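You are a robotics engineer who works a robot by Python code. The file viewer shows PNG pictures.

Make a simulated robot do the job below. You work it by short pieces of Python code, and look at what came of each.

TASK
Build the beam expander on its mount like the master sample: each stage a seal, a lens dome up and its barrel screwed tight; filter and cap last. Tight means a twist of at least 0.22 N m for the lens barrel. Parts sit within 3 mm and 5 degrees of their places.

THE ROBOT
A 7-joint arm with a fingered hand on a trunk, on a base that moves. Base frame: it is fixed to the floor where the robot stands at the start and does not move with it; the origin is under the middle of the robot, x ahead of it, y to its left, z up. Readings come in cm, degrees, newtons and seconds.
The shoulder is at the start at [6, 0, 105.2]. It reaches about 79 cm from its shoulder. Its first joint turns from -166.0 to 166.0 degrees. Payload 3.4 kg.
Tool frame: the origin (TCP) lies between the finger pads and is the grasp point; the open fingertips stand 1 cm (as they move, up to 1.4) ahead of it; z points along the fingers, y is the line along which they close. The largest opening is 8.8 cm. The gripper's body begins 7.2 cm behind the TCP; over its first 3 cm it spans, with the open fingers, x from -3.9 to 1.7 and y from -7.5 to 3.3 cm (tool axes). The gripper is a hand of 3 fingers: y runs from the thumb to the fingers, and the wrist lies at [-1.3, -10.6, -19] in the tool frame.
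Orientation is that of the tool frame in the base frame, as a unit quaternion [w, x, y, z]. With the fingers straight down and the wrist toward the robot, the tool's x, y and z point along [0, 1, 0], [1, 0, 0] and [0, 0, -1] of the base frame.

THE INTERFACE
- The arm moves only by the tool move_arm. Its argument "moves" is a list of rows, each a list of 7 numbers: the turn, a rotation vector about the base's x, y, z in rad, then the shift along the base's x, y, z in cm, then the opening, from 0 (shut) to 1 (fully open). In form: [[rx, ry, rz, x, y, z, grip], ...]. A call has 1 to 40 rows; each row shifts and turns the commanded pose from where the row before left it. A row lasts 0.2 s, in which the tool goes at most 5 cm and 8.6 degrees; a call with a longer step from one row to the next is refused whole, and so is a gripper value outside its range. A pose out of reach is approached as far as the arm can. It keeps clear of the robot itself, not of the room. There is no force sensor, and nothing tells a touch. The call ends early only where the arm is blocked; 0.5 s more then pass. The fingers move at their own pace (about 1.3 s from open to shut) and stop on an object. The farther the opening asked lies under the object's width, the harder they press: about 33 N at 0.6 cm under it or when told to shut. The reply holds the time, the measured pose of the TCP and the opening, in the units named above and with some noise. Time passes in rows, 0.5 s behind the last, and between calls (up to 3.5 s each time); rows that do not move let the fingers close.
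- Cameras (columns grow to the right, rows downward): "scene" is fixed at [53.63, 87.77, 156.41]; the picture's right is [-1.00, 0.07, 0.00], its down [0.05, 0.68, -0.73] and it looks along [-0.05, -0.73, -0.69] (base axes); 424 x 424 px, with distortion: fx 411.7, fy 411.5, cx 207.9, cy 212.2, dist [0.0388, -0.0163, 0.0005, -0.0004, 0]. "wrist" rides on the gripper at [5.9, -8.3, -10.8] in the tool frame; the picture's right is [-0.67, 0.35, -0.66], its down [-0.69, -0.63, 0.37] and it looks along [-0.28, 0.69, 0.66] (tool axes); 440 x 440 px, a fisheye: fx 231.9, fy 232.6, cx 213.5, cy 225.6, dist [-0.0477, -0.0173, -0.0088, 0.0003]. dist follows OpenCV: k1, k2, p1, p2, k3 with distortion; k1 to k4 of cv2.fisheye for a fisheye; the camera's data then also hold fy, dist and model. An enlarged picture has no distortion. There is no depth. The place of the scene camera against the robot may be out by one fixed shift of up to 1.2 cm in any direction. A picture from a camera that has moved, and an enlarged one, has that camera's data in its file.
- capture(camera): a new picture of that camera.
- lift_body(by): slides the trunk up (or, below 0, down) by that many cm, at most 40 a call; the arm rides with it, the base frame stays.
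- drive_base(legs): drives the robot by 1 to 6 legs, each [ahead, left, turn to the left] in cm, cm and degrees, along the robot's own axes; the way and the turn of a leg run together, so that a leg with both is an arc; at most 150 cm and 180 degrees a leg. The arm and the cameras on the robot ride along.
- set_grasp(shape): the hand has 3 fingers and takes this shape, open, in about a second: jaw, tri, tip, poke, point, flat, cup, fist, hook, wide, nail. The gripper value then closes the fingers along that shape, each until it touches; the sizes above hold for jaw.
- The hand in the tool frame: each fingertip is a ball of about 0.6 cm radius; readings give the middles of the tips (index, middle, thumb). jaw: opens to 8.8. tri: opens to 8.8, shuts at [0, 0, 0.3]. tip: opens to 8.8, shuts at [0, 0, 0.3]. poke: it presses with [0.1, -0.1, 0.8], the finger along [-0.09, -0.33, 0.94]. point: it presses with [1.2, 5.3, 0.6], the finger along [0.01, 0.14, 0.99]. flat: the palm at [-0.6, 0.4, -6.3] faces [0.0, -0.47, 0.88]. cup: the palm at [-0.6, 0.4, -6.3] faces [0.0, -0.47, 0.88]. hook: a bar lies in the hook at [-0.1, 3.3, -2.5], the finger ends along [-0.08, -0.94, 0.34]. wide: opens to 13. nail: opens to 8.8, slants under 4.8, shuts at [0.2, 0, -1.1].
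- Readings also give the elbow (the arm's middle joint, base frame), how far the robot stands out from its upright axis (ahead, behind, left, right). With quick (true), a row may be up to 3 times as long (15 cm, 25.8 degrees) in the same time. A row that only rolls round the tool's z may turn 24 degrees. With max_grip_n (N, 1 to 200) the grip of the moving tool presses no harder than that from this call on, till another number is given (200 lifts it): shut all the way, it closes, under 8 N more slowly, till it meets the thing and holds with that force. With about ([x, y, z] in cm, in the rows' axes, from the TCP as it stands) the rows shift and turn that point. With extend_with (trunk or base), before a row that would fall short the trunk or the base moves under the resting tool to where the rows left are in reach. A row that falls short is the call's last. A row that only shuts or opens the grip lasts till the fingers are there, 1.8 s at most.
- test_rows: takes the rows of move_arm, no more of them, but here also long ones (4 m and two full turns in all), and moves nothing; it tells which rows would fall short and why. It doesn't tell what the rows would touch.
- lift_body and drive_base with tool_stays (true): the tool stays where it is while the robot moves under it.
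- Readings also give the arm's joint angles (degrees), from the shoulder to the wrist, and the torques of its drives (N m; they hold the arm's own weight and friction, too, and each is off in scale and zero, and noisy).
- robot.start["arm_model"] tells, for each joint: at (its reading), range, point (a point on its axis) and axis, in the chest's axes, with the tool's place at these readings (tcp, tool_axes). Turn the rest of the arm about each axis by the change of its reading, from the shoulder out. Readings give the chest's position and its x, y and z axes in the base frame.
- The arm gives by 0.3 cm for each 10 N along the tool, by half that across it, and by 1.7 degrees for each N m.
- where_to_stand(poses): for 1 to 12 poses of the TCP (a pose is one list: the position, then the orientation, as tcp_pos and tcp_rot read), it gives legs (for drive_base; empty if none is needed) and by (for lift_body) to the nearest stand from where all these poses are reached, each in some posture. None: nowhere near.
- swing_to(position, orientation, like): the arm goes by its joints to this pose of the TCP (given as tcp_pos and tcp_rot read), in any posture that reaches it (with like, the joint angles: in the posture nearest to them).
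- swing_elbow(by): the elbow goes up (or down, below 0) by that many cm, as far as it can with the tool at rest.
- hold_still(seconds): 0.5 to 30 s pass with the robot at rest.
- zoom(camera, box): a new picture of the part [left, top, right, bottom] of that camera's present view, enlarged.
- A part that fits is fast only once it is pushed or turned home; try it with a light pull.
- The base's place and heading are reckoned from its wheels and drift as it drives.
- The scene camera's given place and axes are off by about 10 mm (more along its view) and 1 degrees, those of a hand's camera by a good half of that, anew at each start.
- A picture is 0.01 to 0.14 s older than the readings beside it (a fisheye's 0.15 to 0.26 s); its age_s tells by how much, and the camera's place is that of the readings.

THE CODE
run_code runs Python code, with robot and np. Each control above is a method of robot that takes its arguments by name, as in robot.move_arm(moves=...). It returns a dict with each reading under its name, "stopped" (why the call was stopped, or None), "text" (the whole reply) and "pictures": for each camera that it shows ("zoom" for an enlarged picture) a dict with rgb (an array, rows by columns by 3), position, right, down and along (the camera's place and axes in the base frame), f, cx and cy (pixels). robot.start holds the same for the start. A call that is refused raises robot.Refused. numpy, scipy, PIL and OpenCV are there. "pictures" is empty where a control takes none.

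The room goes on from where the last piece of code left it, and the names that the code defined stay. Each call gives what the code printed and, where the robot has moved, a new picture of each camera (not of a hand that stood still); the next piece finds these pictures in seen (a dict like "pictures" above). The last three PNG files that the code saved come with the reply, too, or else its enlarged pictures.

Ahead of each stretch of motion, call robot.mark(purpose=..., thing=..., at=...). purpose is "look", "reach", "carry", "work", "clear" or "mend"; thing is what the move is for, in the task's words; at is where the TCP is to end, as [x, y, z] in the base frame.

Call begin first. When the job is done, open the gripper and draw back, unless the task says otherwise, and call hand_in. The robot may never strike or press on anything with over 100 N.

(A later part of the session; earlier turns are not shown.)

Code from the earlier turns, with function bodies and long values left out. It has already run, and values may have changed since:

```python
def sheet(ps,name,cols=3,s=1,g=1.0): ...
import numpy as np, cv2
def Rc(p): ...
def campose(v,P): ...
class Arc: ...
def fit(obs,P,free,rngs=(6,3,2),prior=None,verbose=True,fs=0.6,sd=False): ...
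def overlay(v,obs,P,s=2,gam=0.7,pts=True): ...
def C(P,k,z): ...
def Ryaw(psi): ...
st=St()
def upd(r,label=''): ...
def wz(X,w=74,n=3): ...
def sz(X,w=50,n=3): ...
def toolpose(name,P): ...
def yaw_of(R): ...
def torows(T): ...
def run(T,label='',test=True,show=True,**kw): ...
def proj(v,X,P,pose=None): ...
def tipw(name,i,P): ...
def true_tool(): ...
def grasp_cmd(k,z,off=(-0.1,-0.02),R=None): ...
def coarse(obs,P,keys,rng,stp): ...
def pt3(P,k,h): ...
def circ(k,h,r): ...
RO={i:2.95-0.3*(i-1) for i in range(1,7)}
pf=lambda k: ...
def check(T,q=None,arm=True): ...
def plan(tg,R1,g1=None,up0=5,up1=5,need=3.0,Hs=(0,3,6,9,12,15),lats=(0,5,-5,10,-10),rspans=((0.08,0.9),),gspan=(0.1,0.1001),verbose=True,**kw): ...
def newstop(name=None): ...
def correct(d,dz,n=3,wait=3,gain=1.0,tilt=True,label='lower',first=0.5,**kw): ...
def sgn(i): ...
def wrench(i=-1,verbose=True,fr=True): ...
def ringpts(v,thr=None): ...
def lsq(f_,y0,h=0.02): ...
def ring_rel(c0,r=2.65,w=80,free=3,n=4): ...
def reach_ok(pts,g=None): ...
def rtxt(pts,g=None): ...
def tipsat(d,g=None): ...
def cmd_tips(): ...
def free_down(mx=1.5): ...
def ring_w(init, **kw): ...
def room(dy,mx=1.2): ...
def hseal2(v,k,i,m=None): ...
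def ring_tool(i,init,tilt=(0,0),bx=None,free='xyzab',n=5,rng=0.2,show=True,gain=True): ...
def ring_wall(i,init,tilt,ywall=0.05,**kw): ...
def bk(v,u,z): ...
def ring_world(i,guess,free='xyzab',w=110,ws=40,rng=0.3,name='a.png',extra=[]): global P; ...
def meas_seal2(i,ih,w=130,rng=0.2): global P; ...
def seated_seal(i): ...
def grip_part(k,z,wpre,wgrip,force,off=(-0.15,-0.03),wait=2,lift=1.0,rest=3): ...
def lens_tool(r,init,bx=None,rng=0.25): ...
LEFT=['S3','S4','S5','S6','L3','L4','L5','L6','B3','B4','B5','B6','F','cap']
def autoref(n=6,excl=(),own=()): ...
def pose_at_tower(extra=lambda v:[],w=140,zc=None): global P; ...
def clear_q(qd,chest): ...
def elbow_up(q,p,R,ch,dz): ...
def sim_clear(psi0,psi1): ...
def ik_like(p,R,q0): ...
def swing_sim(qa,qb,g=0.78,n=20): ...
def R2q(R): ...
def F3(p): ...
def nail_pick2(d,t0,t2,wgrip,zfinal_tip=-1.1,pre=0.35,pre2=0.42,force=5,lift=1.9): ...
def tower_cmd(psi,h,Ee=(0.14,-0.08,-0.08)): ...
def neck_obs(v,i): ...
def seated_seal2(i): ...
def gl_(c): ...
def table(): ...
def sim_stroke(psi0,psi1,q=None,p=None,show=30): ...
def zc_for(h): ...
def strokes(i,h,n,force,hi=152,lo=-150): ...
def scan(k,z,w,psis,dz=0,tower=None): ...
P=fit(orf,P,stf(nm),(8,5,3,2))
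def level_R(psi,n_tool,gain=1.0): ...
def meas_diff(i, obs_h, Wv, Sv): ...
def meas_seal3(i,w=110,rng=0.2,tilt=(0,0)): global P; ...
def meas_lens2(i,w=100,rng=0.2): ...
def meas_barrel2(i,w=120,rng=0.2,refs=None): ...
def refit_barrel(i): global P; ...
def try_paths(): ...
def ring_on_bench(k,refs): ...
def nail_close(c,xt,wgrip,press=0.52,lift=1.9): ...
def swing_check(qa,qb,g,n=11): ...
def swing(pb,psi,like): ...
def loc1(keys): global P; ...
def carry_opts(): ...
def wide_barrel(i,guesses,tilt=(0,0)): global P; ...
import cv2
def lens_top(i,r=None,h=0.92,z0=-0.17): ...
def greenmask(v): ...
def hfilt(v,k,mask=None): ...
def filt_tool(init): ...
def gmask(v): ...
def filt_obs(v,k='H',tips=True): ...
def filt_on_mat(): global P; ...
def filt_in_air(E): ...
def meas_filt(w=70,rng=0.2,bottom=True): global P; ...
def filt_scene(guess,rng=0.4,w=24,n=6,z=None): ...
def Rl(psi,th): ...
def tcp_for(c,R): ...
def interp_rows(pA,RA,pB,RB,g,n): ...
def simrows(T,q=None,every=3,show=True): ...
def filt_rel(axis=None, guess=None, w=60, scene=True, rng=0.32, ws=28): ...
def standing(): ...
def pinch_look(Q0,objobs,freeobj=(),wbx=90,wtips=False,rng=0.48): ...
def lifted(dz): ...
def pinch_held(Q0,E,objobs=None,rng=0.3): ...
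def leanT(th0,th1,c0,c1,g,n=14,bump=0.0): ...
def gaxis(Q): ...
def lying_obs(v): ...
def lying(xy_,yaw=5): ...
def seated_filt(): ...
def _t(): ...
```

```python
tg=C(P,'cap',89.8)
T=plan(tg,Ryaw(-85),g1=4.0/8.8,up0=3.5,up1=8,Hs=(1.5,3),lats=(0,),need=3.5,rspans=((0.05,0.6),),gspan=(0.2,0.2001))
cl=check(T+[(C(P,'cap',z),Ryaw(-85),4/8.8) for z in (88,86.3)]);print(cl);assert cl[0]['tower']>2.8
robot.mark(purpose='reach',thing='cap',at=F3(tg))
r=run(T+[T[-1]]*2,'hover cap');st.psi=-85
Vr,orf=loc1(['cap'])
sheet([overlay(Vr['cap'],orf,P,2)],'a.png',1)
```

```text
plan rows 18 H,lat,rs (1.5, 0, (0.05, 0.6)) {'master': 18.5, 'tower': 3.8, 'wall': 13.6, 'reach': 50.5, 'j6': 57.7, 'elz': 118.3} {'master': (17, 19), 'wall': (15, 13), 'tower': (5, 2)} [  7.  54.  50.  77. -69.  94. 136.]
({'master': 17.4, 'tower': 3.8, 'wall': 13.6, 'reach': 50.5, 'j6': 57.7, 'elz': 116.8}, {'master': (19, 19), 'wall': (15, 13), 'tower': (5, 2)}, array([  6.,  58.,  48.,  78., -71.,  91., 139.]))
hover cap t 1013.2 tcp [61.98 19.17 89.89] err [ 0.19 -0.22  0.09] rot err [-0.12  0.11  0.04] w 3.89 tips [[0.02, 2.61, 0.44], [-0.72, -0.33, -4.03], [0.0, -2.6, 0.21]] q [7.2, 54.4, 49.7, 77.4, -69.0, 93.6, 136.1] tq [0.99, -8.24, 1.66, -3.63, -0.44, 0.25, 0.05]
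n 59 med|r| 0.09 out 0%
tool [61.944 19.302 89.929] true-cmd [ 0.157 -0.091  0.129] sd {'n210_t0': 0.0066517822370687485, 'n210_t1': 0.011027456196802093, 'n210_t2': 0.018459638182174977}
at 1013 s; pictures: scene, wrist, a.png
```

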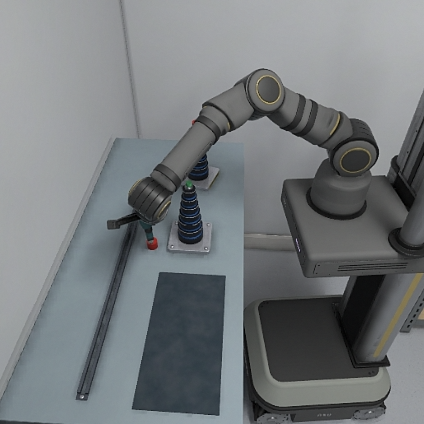

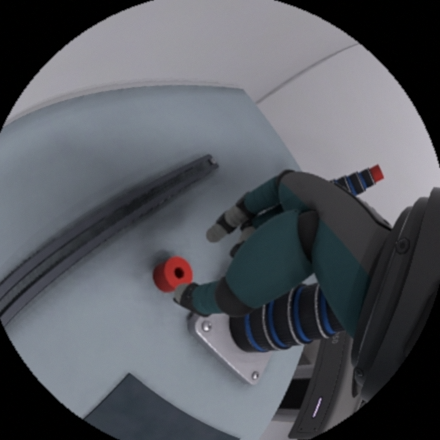

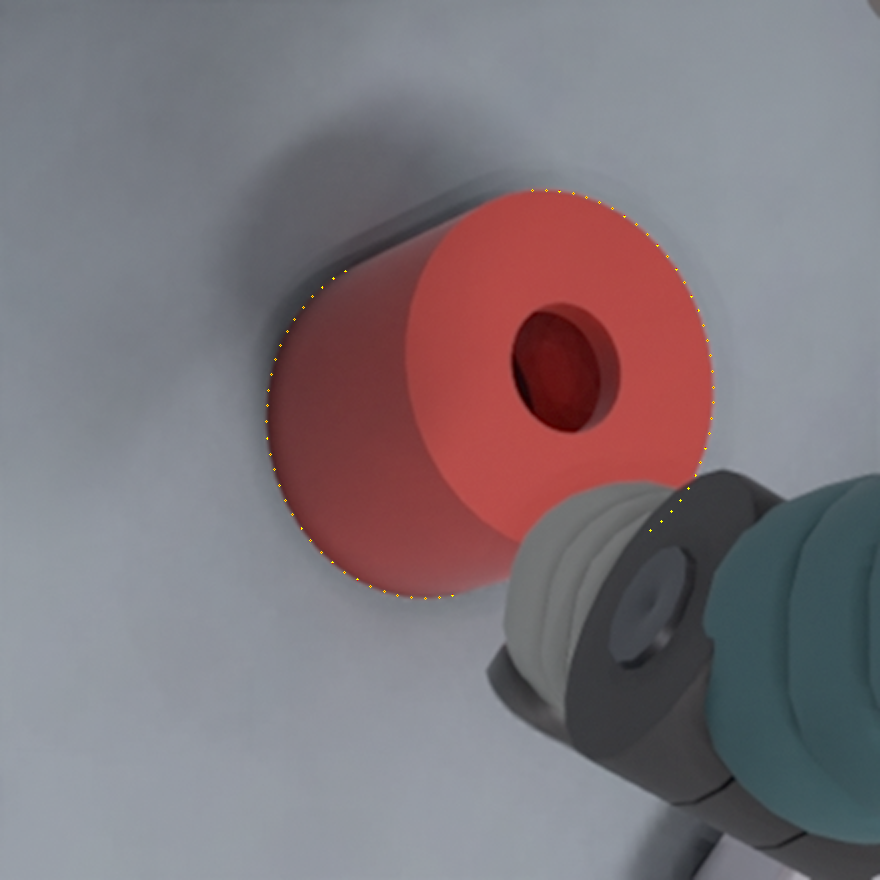

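```python
robot.mark(purpose='reach',thing='cap',at=F3(grasp_cmd('cap',86.42,(-0.1,-0.05))))
r=robot.set_grasp(shape='jaw');upd(r,'jaw');st.g=1.0
grip_part('cap',86.42,4.0,1.8,6,off=(-0.1,-0.05),wait=1,rest=2);st.held=1.25
def redmask(v):
    I=np.asarray(v['rgb'],np.float32);gr=((I[...,0]-I[...,1])>0.3*I[...,0])&(I[...,0]>40)
    ok=cv2.dilate(gr.astype(np.uint8),np.ones((7,7),np.uint8))>0
    return lambda e: ok[np.clip(e[:,1].astype(int),0,ok.shape[0]-1),np.clip(e[:,0].astype(int),0,ok.shape[1]-1)]
def cap_obs(v,k='H',tips=True):
    near=redmask(v);nm=st.stop;o,_=campose(v,P);p,R=toolpose(nm,P)
    M=np.zeros(v['rgb'].shape[:2],np.uint8)
    for i in (((2,) if v['cam']=='wrist' else (0,2)) if tips else ()):
        t=tipw(nm,i,P);sg=-1 if i==2 else 1
        for q,r in ((t,0.68),(t+R@np.array([0,sg*0.4,-0.9]),0.75),(t+R@np.array([0,sg*0.8,-1.6]),0.9),(t+R@np.array([0,sg*0.9,-2.4]),0.9),(t+R@np.array([0,sg*1.0,-3.2]),1.0),(t+R@np.array([0,sg*1.2,-4.5]),1.3),(t+R@np.array([0,sg*1.6,-6]),1.6)):
            u=proj(v,q,P)[0];cv2.circle(M,(int(u[0]),int(u[1])),int(r*v['f']/((q-o)@Rc(v)[2])),1,-1)
    ok=M==0
    m=lambda e: near(e)&ok[np.clip(e[:,1].astype(int),0,ok.shape[0]-1),np.clip(e[:,0].astype(int),0,ok.shape[1]-1)]
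    r=P['capr'];hh=P['hc']
    return [Arc(v,circ(k,0,r),-80,80,-1,'r',mask=m),Arc(v,circ(k,hh,r),100,260,-1,'r',mask=m),Arc(v,circ(k,hh,r),-70,70,-1,thr=1.0,mask=m)]
def _t():
    nm=newstop();pT,RT=true_tool();gz=pT+RT@np.array([-0.15,-0.08,1.38])
    Wv=wz(gz+[0,0,1],100,3);ow=cap_obs(Wv);Q=dict(P);Q.update(Hx=gz[0],Hy=gz[1],Hz=gz[2],Ha=0,Hb=0)
    Q=coarse(ow,Q,['Hx','Hy'],0.36,0.04);Q=fit(ow,Q,pf('H'),(8,5,3,2),{'Ha':(0,2),'Hb':(0,2)},sd=True)
    c=RT.T@(pt3(Q,'H',0)-pT);print('cap in tool',c,Q['Ha'],Q['Hb'],Q['_sd'])
    sheet([overlay(Wv,ow,Q,2)],'a.png',1);return c
c=_t()
```

```text
at [61.75 19.32 86.14] w 3.8
grip cap t 1018.6 tcp [61.97 19.23 87.27] err [ 0.24 -0.21 -0.02] rot err [-0.12  0.11  0.04] w 1.92 tips [[0.44, 1.5, 0.28], [-0.91, 1.61, 0.27], [0.0, -1.59, 0.2]] q [7.0, 57.6, 49.2, 77.9, -71.1, 91.8, 138.4] tq [0.23, -8.11, 1.66, -3.85, -0.46, 0.37, 0.03]
n 39 med|r| 0.06 out 0%
cap in tool [-0.16  -0.053  1.04 ] -0.6117330391779601 -0.42433153228085485 {'Hx': 0.013246060190246043, 'Hy': 0.03230015828646028, 'Hz': 0.034474865249601215, 'Ha': 0.520512037093256, 'Hb': 0.34963965717299283}
at 1019 s; pictures: scene, wrist, a.png
```

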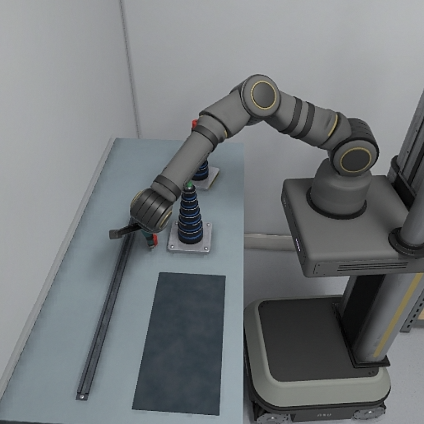

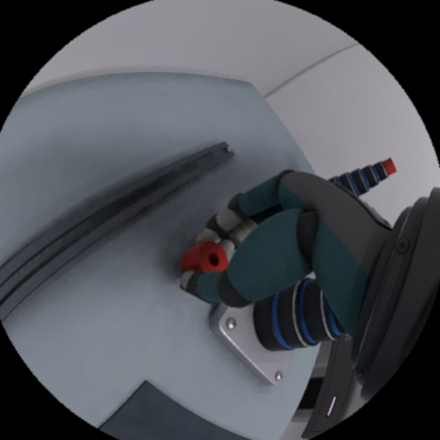

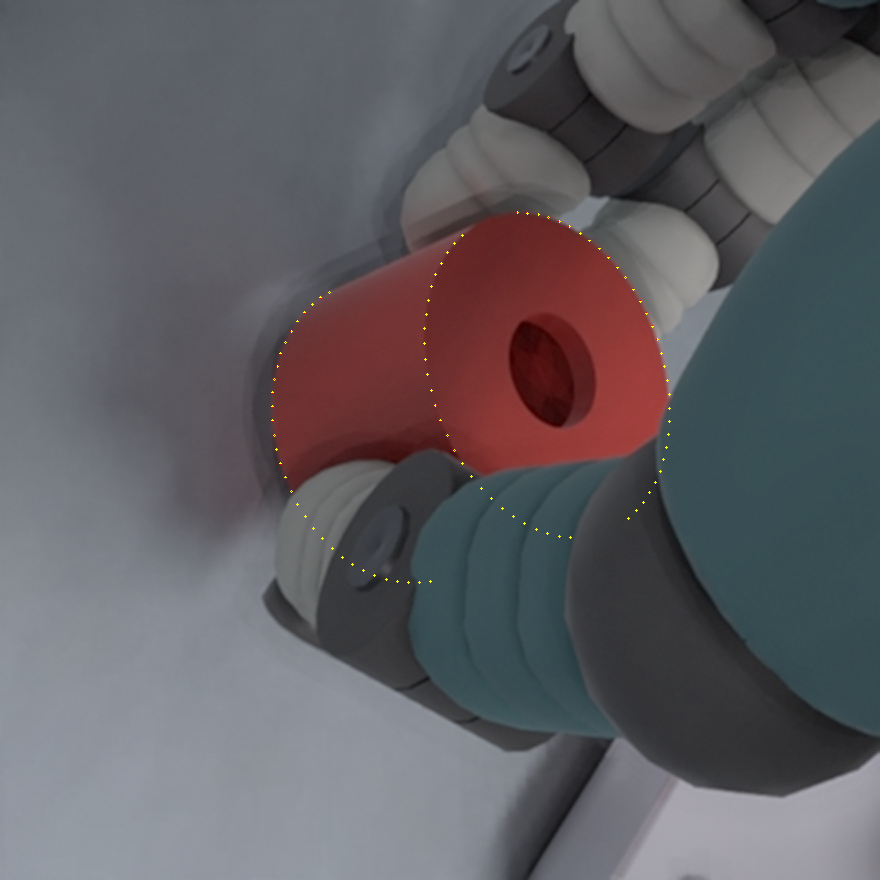

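```python
st.inhand=c.copy();LEFT.remove('cap');REF=[]
tg=tower_cmd(10,1.2,(0.15,0.02,0.0));print(tg)
T=plan(tg,Ryaw(10),up0=13,up1=2.0,Hs=(0,1.5,3),lats=(0,),rspans=((0.2,0.95),(0.35,0.97),(0.45,0.97)),need=3.3,vmax=4.0,acc=0.9,v0=0.6,v1=0.35)
for p,R,g1_ in T: print(p.round(1),round(yaw_of(R)))
q_=simrows(T,every=3)
print(robot.test_rows(moves=torows(T))['text'][:100])
```

```text
[ 52.444  17.583 104.115]
plan rows 18 H,lat,rs (1.5, 0, (0.2, 0.95)) {'master': 17.9, 'tower': 4.0, 'wall': 13.7, 'reach': 49.0, 'j6': 53.0, 'elz': 117.8} {'master': (0, 20), 'wall': (0, 13), 'tower': (13, 2)} [ 87.  43. 118. 125. -64.  53.  47.]
[61.7 19.4 88.3] -85
[61.7 19.4 90.1] -85
[61.7 19.4 92.7] -85
[61.7 19.4 95.3] -79
[61.7 19.4 97.3] -71
[61.6 19.4 99. ] -64
[ 61.4  19.4 100.5] -56
[ 61.2  19.3 101.9] -48
[ 60.9  19.3 103.3] -41
[ 60.5  19.2 104.6] -33
[ 59.8  19.  105.8] -26
[ 58.6  18.8 106.7] -18
[ 57.2  18.5 107.4] -10
[ 55.6  18.2 107.6] -3
[ 54.   17.9 107.2] 4
[ 52.8  17.7 106.2] 8
[ 52.5  17.6 104.9] 10
[ 52.4  17.6 104.1] 10
0 [61.7 19.4 88.3] [  7.  56.  50.  79. -70.  93. 138.] 0.0 el [ 38.  10. 118.] hand over mat 1.7
3 [61.7 19.4 95.3] [ 11.  48.  54.  80. -69.  95. 129.] 0.0 el [ 36.   9. 121.] hand over mat 8.7
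6 [ 61.4  19.4 100.5] [ 22.  36.  63.  90. -70.  85. 109.] 0.0 el [ 32.   7. 125.] hand over mat 13.9
9 [ 60.5  19.2 104.6] [ 41.  27.  77.  99. -65.  70.  87.] 0.0 el [ 27.   4. 128.] hand over mat 18.1
12 [ 57.2  18.5 107.4] [ 73.  27. 106. 109. -59.  58.  62.] 0.0 el [ 22.   1. 129.] hand over mat 20.8
15 [ 52.8  17.7 106.2] [ 86.  42. 120. 121. -62.  56.  47.] 0.0 el [ 19.  -6. 125.] hand over mat 19.6
17 [ 52.4  17.6 104.1] [ 87.  43. 118. 125. -64.  53.  47.] 0.0 el [ 19.  -7. 125.] hand over mat 17.6
every row is in reach
fingertips at the last pose, as now bent (base frame): [[53.9, 18.3, 103.8], [
at 1019 s; pictures: scene, wrist
```

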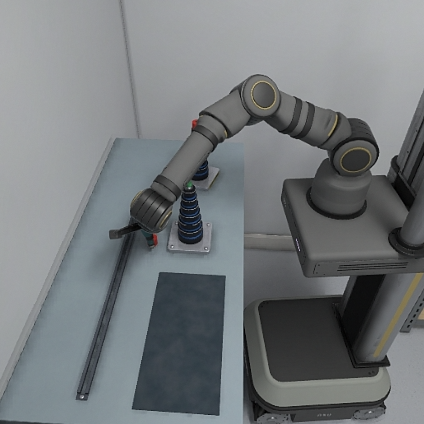

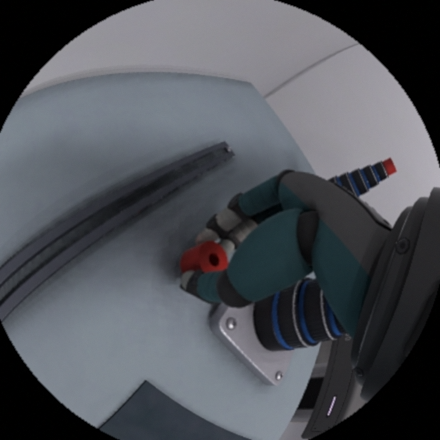

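```python
robot.mark(purpose='carry',thing='cap',at=F3(tg))
r=run(T+[T[-1]]*3,'over tower',test=False);st.psi=10
def meas_cap(w=90,rng=0.2):
    global P
    Wv,Sv,ot=pose_at_tower(w=w,zc=P['Tz']+1.5)
    pT,RT=true_tool();gz=pT+RT@st.inhand
    P.update(Hx=gz[0],Hy=gz[1],Hz=gz[2],Ha=0,Hb=0)
    oh=cap_obs(Wv)+cap_obs(Sv)
    if rng: P=coarse(oh,P,['Hx','Hy','Hz'],rng,0.04)
    P=fit(oh,P,pf('H'),(6,4,3,2),sd=True)
    d=pt3(P,'H',0)-pt3(P,'T',0.85);st.inhand=RT.T@(pt3(P,'H',0)-pT)
    print('cap bottom from neck top',d,'tilt',round(P['Ha'],2),round(P['Hb'],2),'in tool',st.inhand,'sd',[round(P['_sd'][k],3) for k in pf('H')])
    d2=meas_diff(7,None,Wv,Sv);print('differential',d2)
    on=[Arc(v,circ('T',-0.3,RO[6]),-60,55,'ridge') for v in (Wv,Sv)]
    sheet([overlay(v,oh+on,P,2.2) for v in (Wv,Sv)],'a.png',2)
    return d,d2
d,d2=meas_cap()
```

```text
over tower t 1022.9 tcp [ 52.47  17.6  104.25] err [0.03 0.02 0.13] rot err [-0.18  0.15 -0.02] w 1.93 tips [[0.44, 1.5, 0.28], [-1.04, 1.51, 0.36], [-0.05, -1.51, 0.21]] q [85.2, 44.5, 117.5, 124.3, -65.3, 54.5, 47.3] tq [0.32, -2.34, 2.0, -4.93, -0.31, -0.31, 0.02]
n 49 med|r| 0.08 out 2%
tool [ 52.61   17.64  104.079] true-cmd [ 0.165  0.056 -0.037] tilt [ 0.012  0.264 -0.058]
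n 122 med|r| 0.13 out 0%
cap bottom from neck top [0.059 0.04  1.155] tilt 1.48 0.28 in tool [-0.165 -0.004  1.048] sd [0.007, 0.005, 0.005, 0.2, 0.177]
top barrel as seen here [ 0.014 -0.007 -0.026]
differential [0.045 0.047 1.181]
at 1023 s; pictures: scene, wrist, a.png
```

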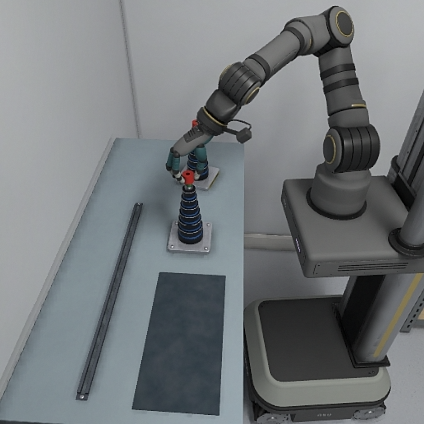

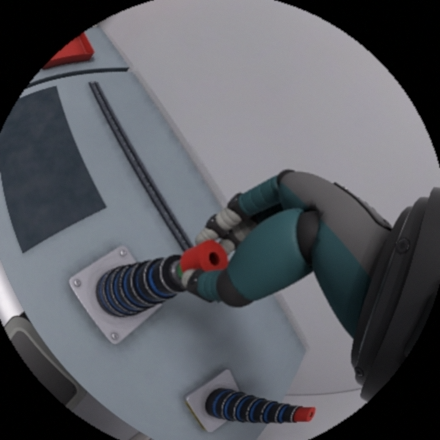

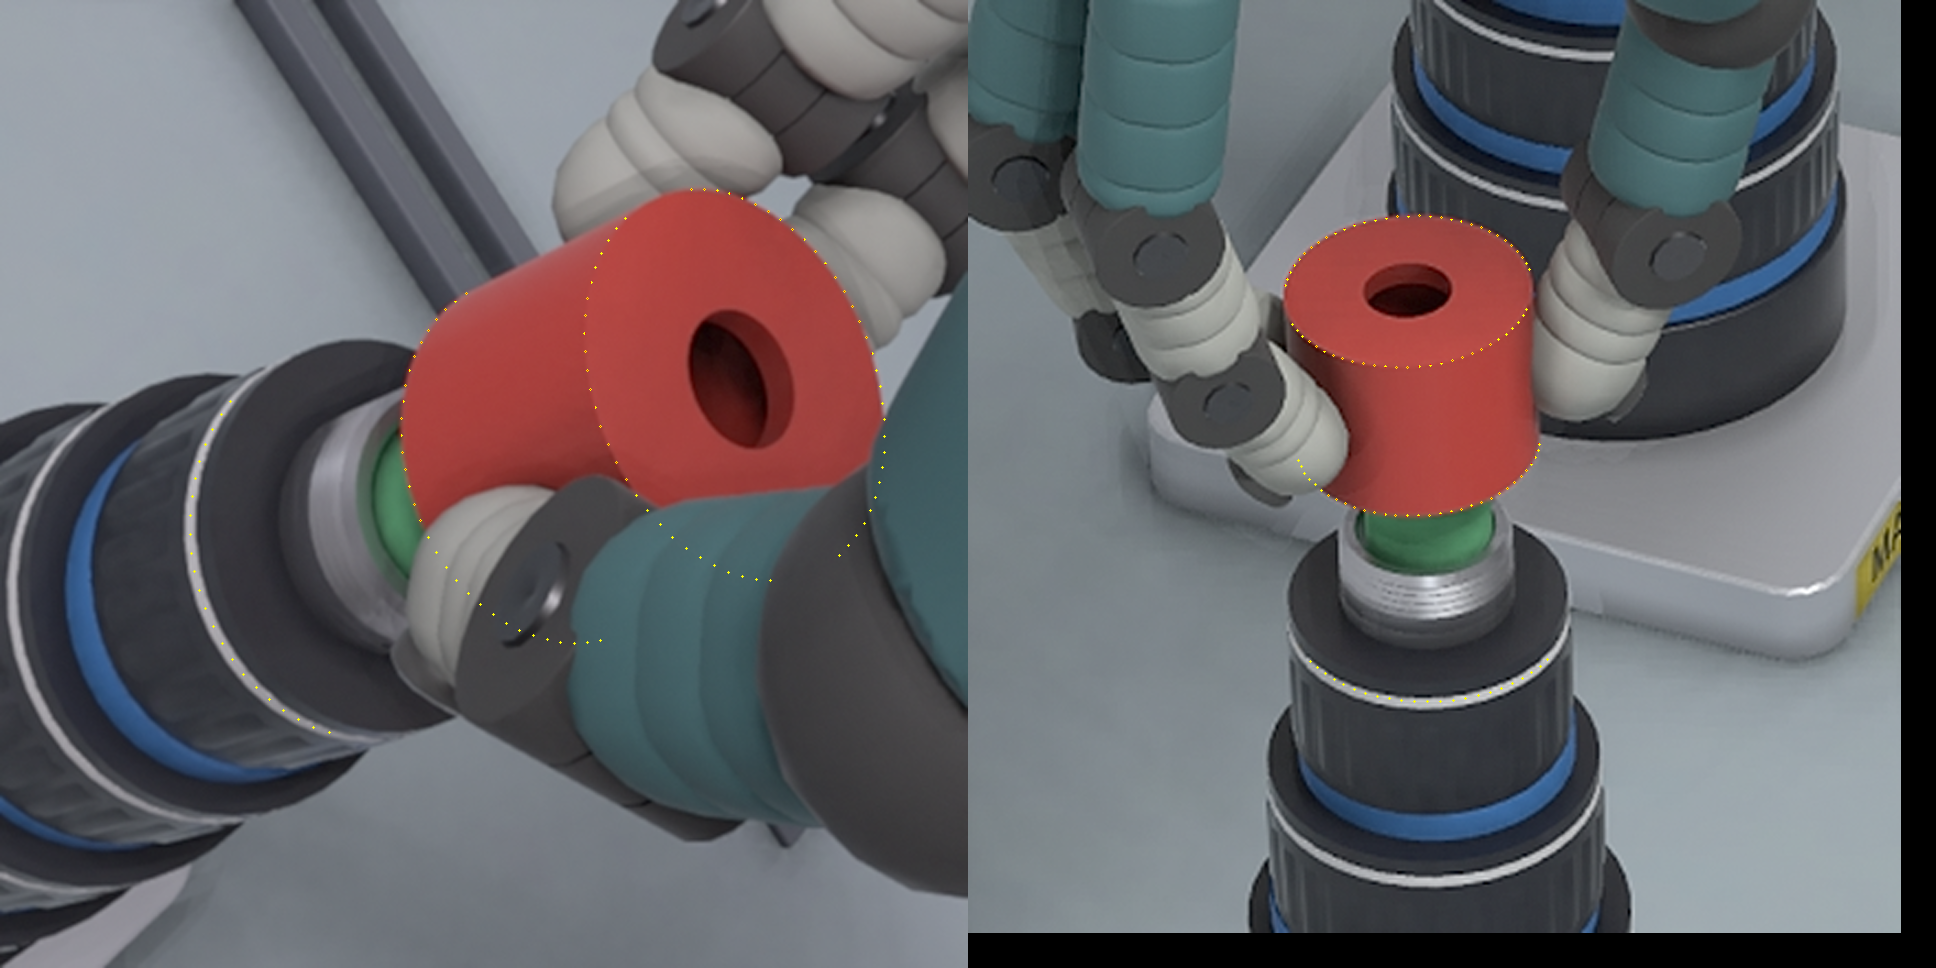

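```python
def master_cap(views):
    Q=dict(P);Q.update(Ux=P['Qx'],Uy=P['Qy'],Uz=P['Tz'],Ua=0,Ub=0,gap=0.0);ob=[]
    capc=lambda h:(lambda Q:(pt3(Q,'U',Q['gap']+h),P['capr']))
    for v in views:
        o1=[Arc(v,circ('U',-0.3,1.45),-60,60,'ridge'),Arc(v,circ('U',-0.3-2.15,1.75),-60,60,'ridge')]
        o2=[Arc(v,capc(0),-70,70,-1,'r',mask=redmask(v)),Arc(v,capc(P['hc']),100,260,-1,'r',mask=redmask(v))]
        ob+=o1+o2
    Q=coarse(ob,Q,['Ux','Uy','Uz'],0.5,0.1);Q=coarse(ob,Q,['gap'],0.4,0.04)
    Q=fit(ob,Q,['Ux','Uy','Uz','gap'],(8,5,3,2),{'Ux':(P['Qx'],0.3),'Uy':(P['Qy'],0.3)},sd=True)
    print('master top barrel',pt3(Q,'U',0),'cap bottom over shoulder',round(Q['gap'],3),Q['_sd'])
    sheet([overlay(v,ob,Q,2) for v in views],'a.png',2)
master_cap([wz(C(P,'Q',100.8),64,6)])
```

```text
n 108 med|r| 0.14 out 0%
master top barrel [ 49.65   -6.842 101.258] cap bottom over shoulder -0.029 {'Ux': 0.03198011058403189, 'Uy': 0.13179802021705422, 'Uz': 0.07582030019725529, 'gap': 0.023380974414171883}
at 1023 s; pictures: a.png
```

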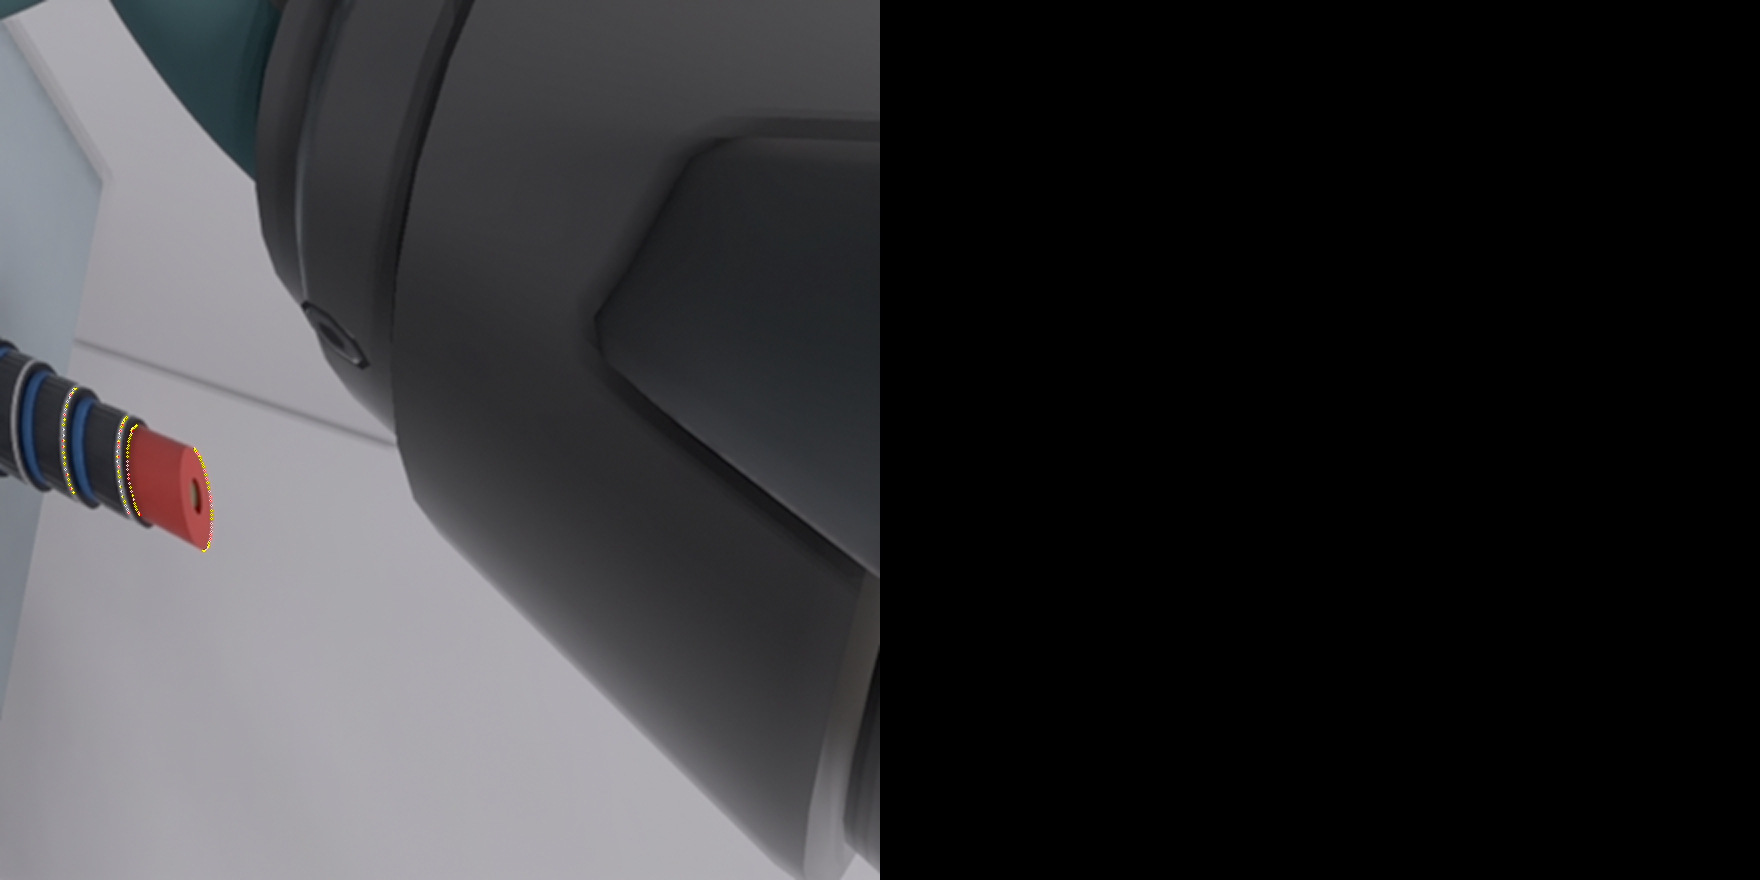

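```python
print(P['pitch'],P['hq'],P['hmb'],P['hp'])
robot.mark(purpose='carry',thing='cap',at=F3(st.cp+[-0.04,-0.045,-1.03]))
correct(np.array([0.04,0.045,0]),0.15-1.18,n=5,gain=0.8,first=0.4)
d,d2=meas_cap(rng=0.12)
```

```text
2.203327547406187 18.09511820526609 3.0067964514783236 1.1625600341849802
lower t 1024.6 tcp [ 52.58  17.48 103.04] err [ 0.2  -0.05 -0.05] rot err [0.11 0.15 0.07] w 1.99 tips [[0.44, 1.5, 0.28], [-0.87, 1.62, 0.37], [-0.05, -1.59, 0.25]] q [86.5, 44.5, 116.8, 126.9, -67.7, 51.5, 49.3] tq [0.44, -2.26, 1.89, -4.79, -0.36, -0.38, 0.0]
n 49 med|r| 0.08 out 0%
tool [ 52.618  17.498 102.938] true-cmd [ 0.235 -0.037 -0.148] tilt [ 0.207  0.401 -0.035]
n 129 med|r| 0.40 out 2%
cap bottom from neck top [ 0.036 -0.086  0.055] tilt 0.18 -1.45 in tool [-0.148 -0.053  1.007] sd [0.008, 0.006, 0.006, 0.214, 0.205]
top barrel as seen here [ 0.016 -0.007 -0.026]
differential [ 0.02  -0.079  0.08 ]
at 1025 s; pictures: scene, wrist, a.png
```

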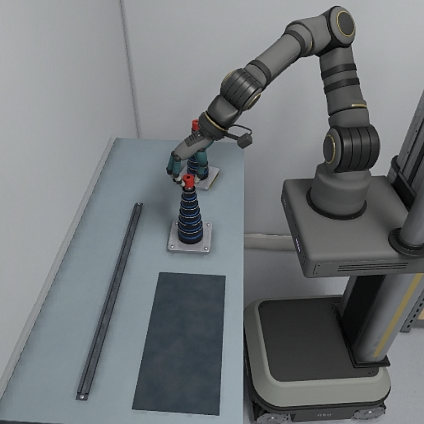

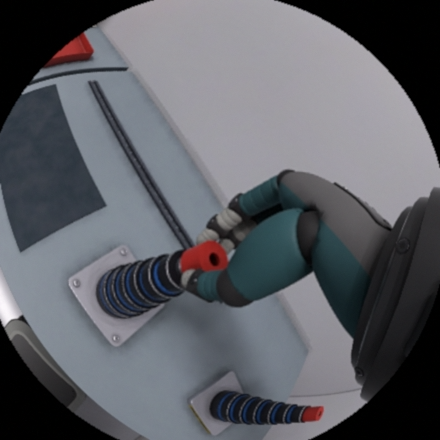

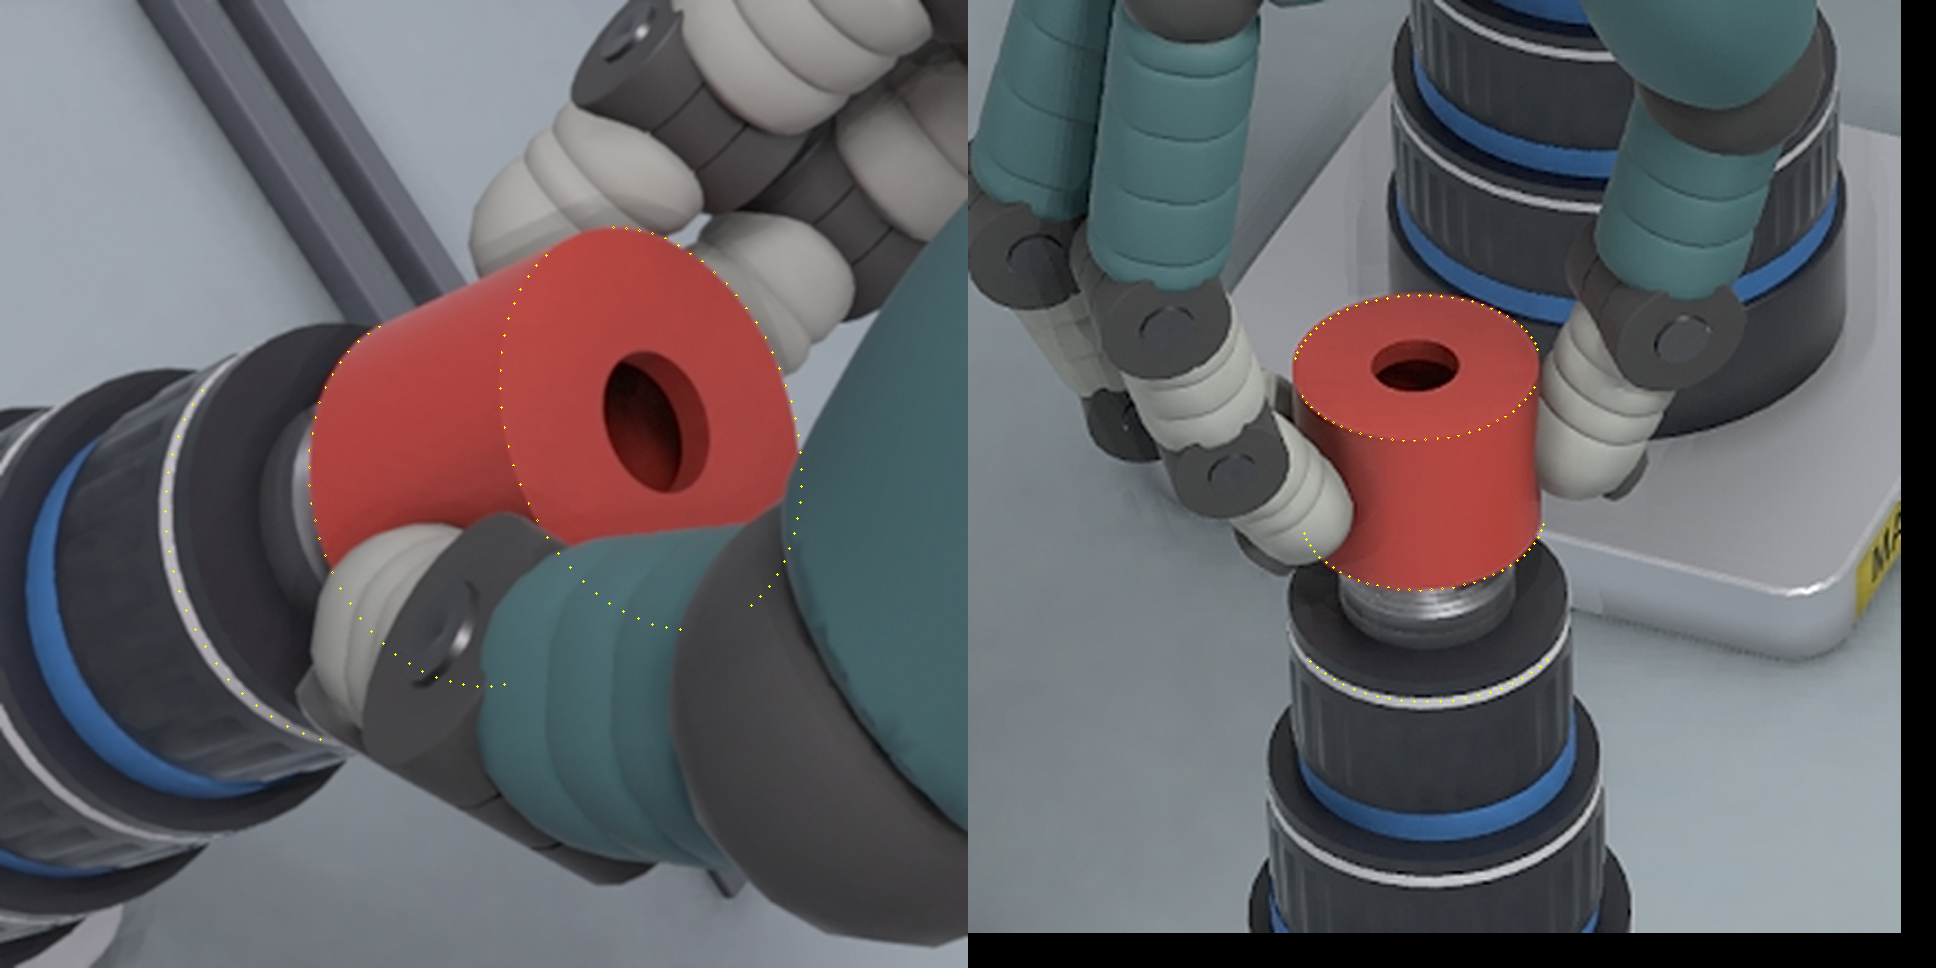

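```python
robot.mark(purpose='carry',thing='cap',at=F3(st.cp+[-0.02,0.06,-0.45]))
correct(np.array([0.02,-0.055,0]),-0.45,n=4,gain=0.5,first=0.25)
d,d2=meas_cap(rng=0.2);wrench()
```

```text
lower t 1026.1 tcp [ 52.37  17.45 102.76] err [ 0.01 -0.15  0.13] rot err [ 0.19  0.19 -0.03] w 1.99 tips [[0.44, 1.5, 0.28], [-0.87, 1.62, 0.37], [-0.05, -1.59, 0.25]] q [86.5, 44.1, 116.5, 127.4, -68.2, 51.1, 49.7] tq [0.61, -2.1, 1.87, -4.52, -0.37, -0.21, -0.04]
n 46 med|r| 0.10 out 0%
tool [ 52.634  17.468 102.478] true-cmd [ 0.273 -0.134 -0.156] tilt [ 0.456  0.558 -0.003]
n 123 med|r| 0.42 out 4%
cap bottom from neck top [-0.011 -0.073 -0.336] tilt 0.1 -2.45 in tool [-0.087 -0.104  0.938] sd [0.008, 0.006, 0.006, 0.229, 0.222]
top barrel as seen here [ 0.012 -0.004 -0.015]
differential [-0.023 -0.069 -0.32 ]
322 lower excess [ 0.23 -0.79 -0.11  0.03 -0.    0.16 -0.04] F [-0.4 -0.4 -0. ] M [-0.055  0.004 -0.02 ] sd [0.57 0.44 0.59 0.07 0.07 0.06]
at 1026 s; pictures: scene, wrist, a.png
```

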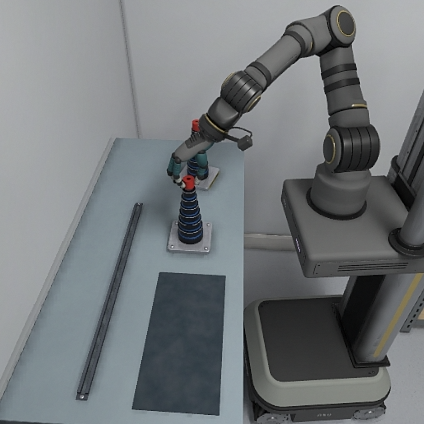

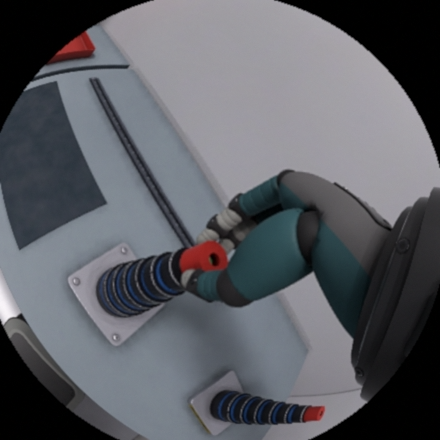

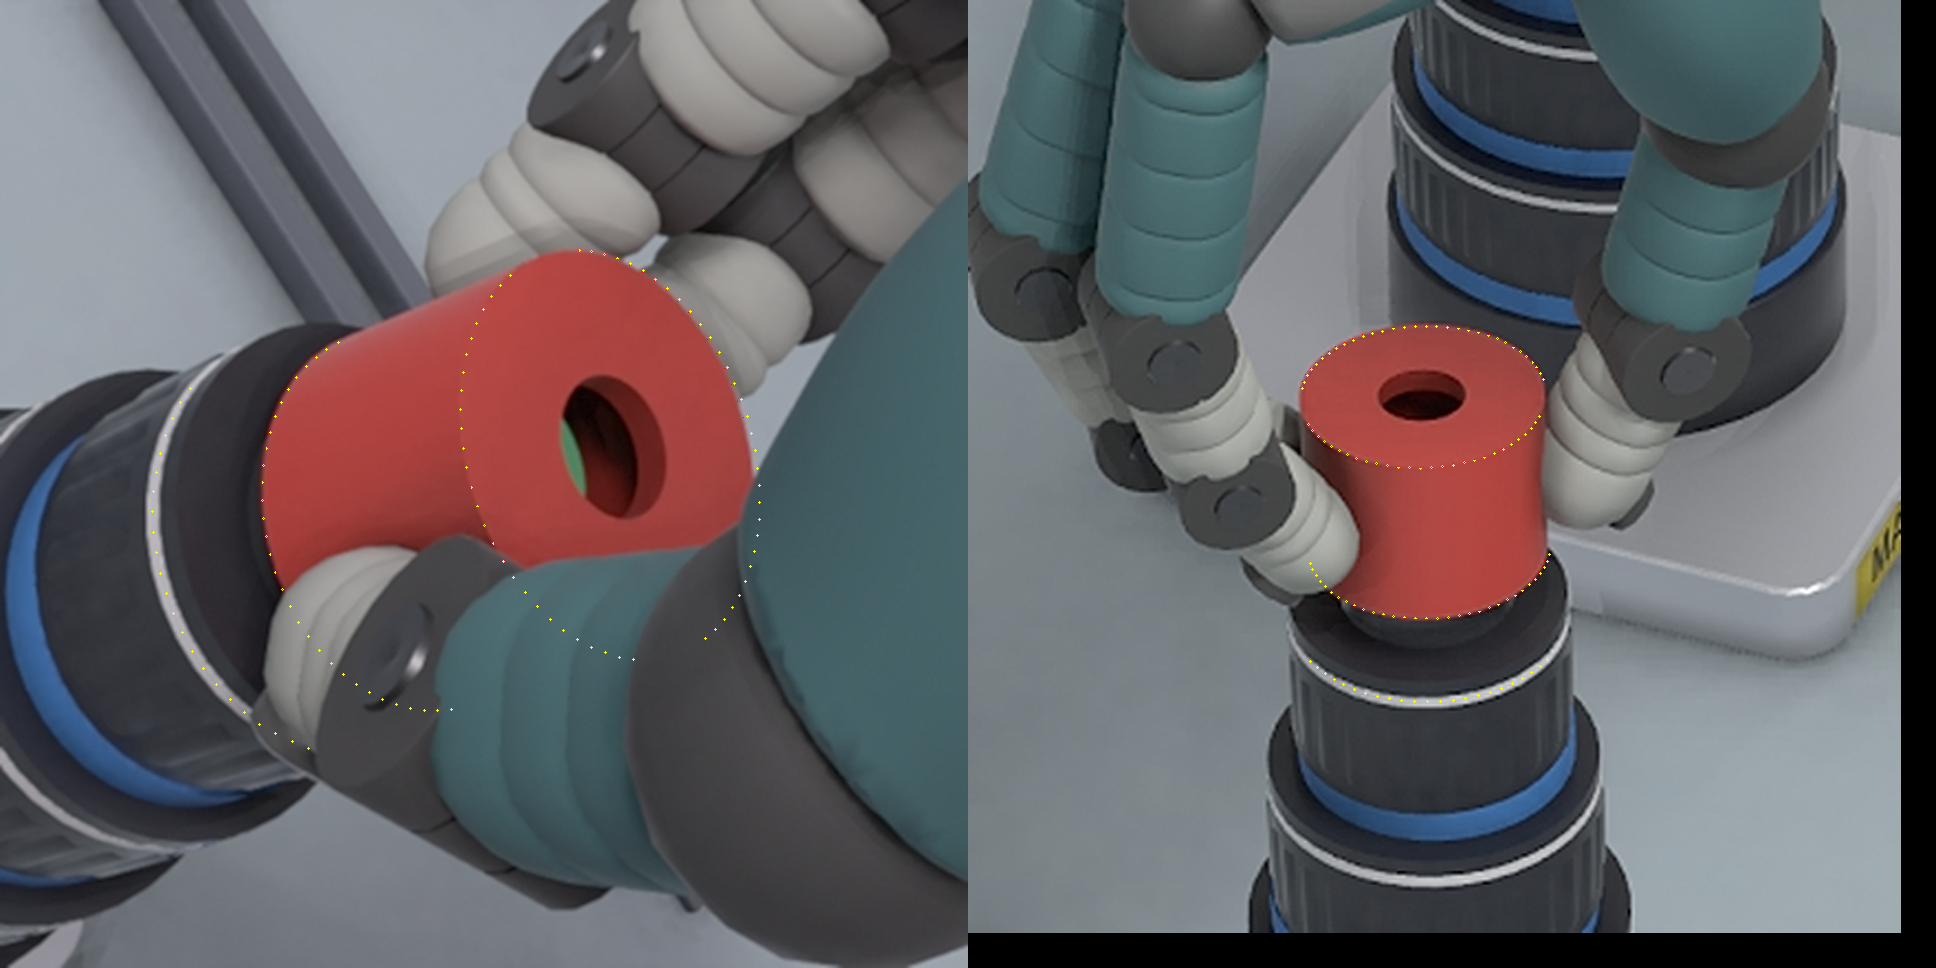

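```python
robot.mark(purpose='work',thing='cap',at=F3(st.cp+[0.01,0.04,-0.58]))
st.g=0.0
correct(np.array([-0.015,-0.04,0]),-0.58,n=5,gain=0.6,first=0.4,label='push cap',max_grip_n=14)
d,d2=meas_cap(rng=0.3);wrench()
```

```text
push cap t 1027.8 tcp [ 52.51  17.59 102.07] err [ 0.13 -0.08  0.02] rot err [ 0.14  0.03 -0.04] w 1.7 tips [[0.64, 1.36, 0.31], [-0.95, 1.52, 0.37], [-0.06, -1.55, 0.17]] q [85.9, 42.4, 115.6, 127.9, -69.4, 50.4, 50.9] tq [0.83, -2.09, 1.6, -4.87, -0.55, -0.22, -0.02]
n 44 med|r| 0.07 out 2%
tool [ 52.777  17.537 101.85 ] true-cmd [ 0.402 -0.13  -0.2  ] tilt [ 0.47   0.408 -0.   ]
n 109 med|r| 0.54 out 6%
cap bottom from neck top [ 0.082 -0.045 -0.907] tilt -0.18 -0.08 in tool [-0.095 -0.158  0.884] sd [0.01, 0.009, 0.008, 0.264, 0.248]
top barrel as seen here [ 0.012 -0.005 -0.014]
differential [ 0.071 -0.04  -0.893]
323 push cap excess [ 0.52 -0.86 -0.27 -0.22 -0.16  0.15 -0.02] F [ 0.7 -0.7 -0.2] M [-0.058 -0.003 -0.045] sd [0.58 0.44 0.6  0.07 0.07 0.06]
at 1028 s; pictures: scene, wrist, a.png
```

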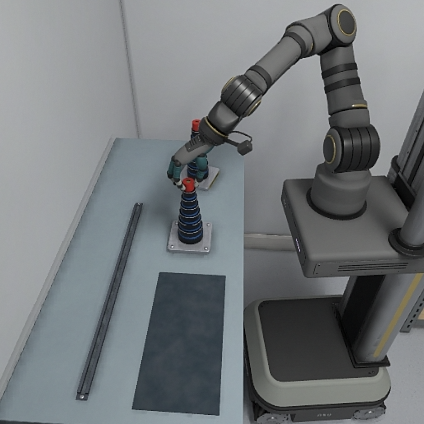

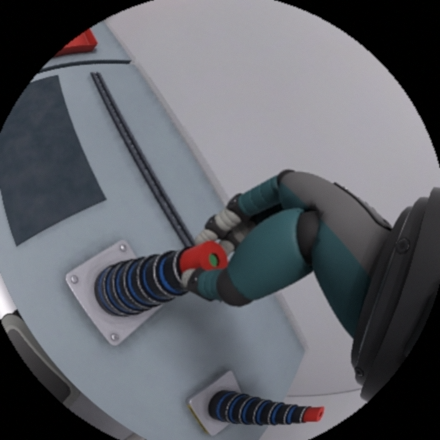

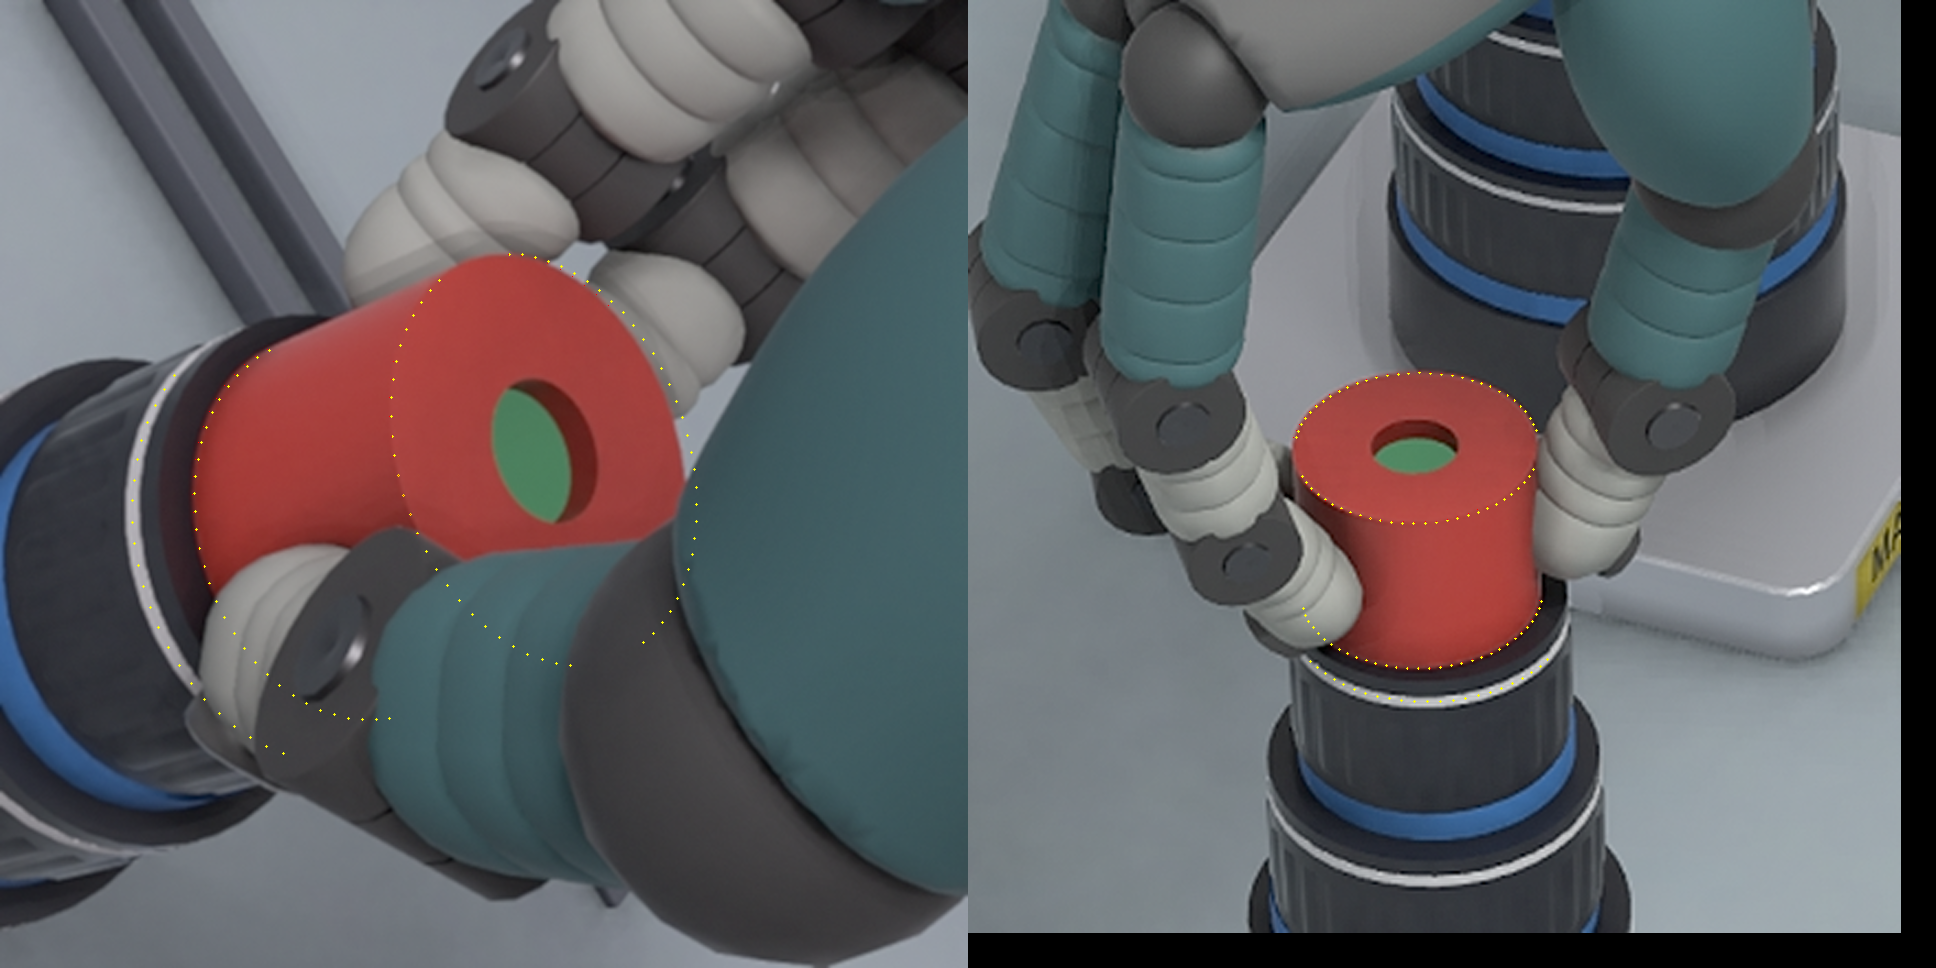

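```python
def cap_scene(show=True,tips=True):
    newstop();v=sz(pt3(P,'T',0.8),36,8);Q=dict(P)
    on=[Arc(v,circ('T',-0.3,RO[6]),-25,65,'ridge'),Arc(v,circ('T',-2.45,RO[5]),-65,65,'ridge')]
    Q=fit(on,Q,['Tx','Tz'],(4,3,2),verbose=False)
    Q.update(Hx=Q['Tx']+0.04,Hy=Q['Ty'],Hz=Q['Tz'],Ha=0,Hb=0);o=cap_obs(v,tips=tips)
    Q=coarse(o,Q,['Hx','Hz'],0.3,0.03);Q=fit(o,Q,['Hx','Hz','Ha','Hb'],(4,3,2),verbose=False)
    print('scene: cap bottom from shoulder',(pt3(Q,'H',0)-pt3(Q,'T',0)).round(3),'tilt',round(Q['Ha'],2),round(Q['Hb'],2));cap_scene.Q=Q
    return overlay(v,o+on,Q,2)
im0=cap_scene()
robot.mark(purpose='work',thing='cap',at=F3(st.cp+[-0.08,0.03,-0.4]))
p=st.cp.copy()
T=[(p+[-0.08,0.03,0],st.cR,0.0)]+[(p+[-0.08,0.03,-0.42*k],st.cR,0.0) for k in (0.3,0.7,1,1,1,1)]
run(T,'press cap',test=False,max_grip_n=25);wrench()
im1=cap_scene();sheet([im0,im1],'a.png',2)
```

```text
scene: cap bottom from shoulder [0.066 0.    0.016] tilt 0.19 0.06
press cap t 1029.8 tcp [ 52.34  17.73 101.86] err [0.04 0.03 0.23] rot err [ 0.08 -0.22 -0.04] w 1.42 tips [[0.99, 0.51, 0.05], [-1.04, 1.77, 0.33], [-0.08, -1.35, 0.2]] q [86.0, 42.1, 115.7, 128.5, -69.7, 50.0, 51.6] tq [3.49, -2.59, -0.33, -3.65, -1.08, 0.55, -0.2]
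324 press cap excess [ 3.1  -1.51 -2.57  0.83 -0.66  0.94 -0.2 ] F [ 3.5 -4.3 -5.9] M [-0.086 -0.079 -0.001] sd [0.58 0.44 0.61 0.07 0.07 0.06]
scene: cap bottom from shoulder [-0.011  0.     0.009] tilt 0.38 -0.15
at 1030 s; pictures: scene, wrist, a.png
```

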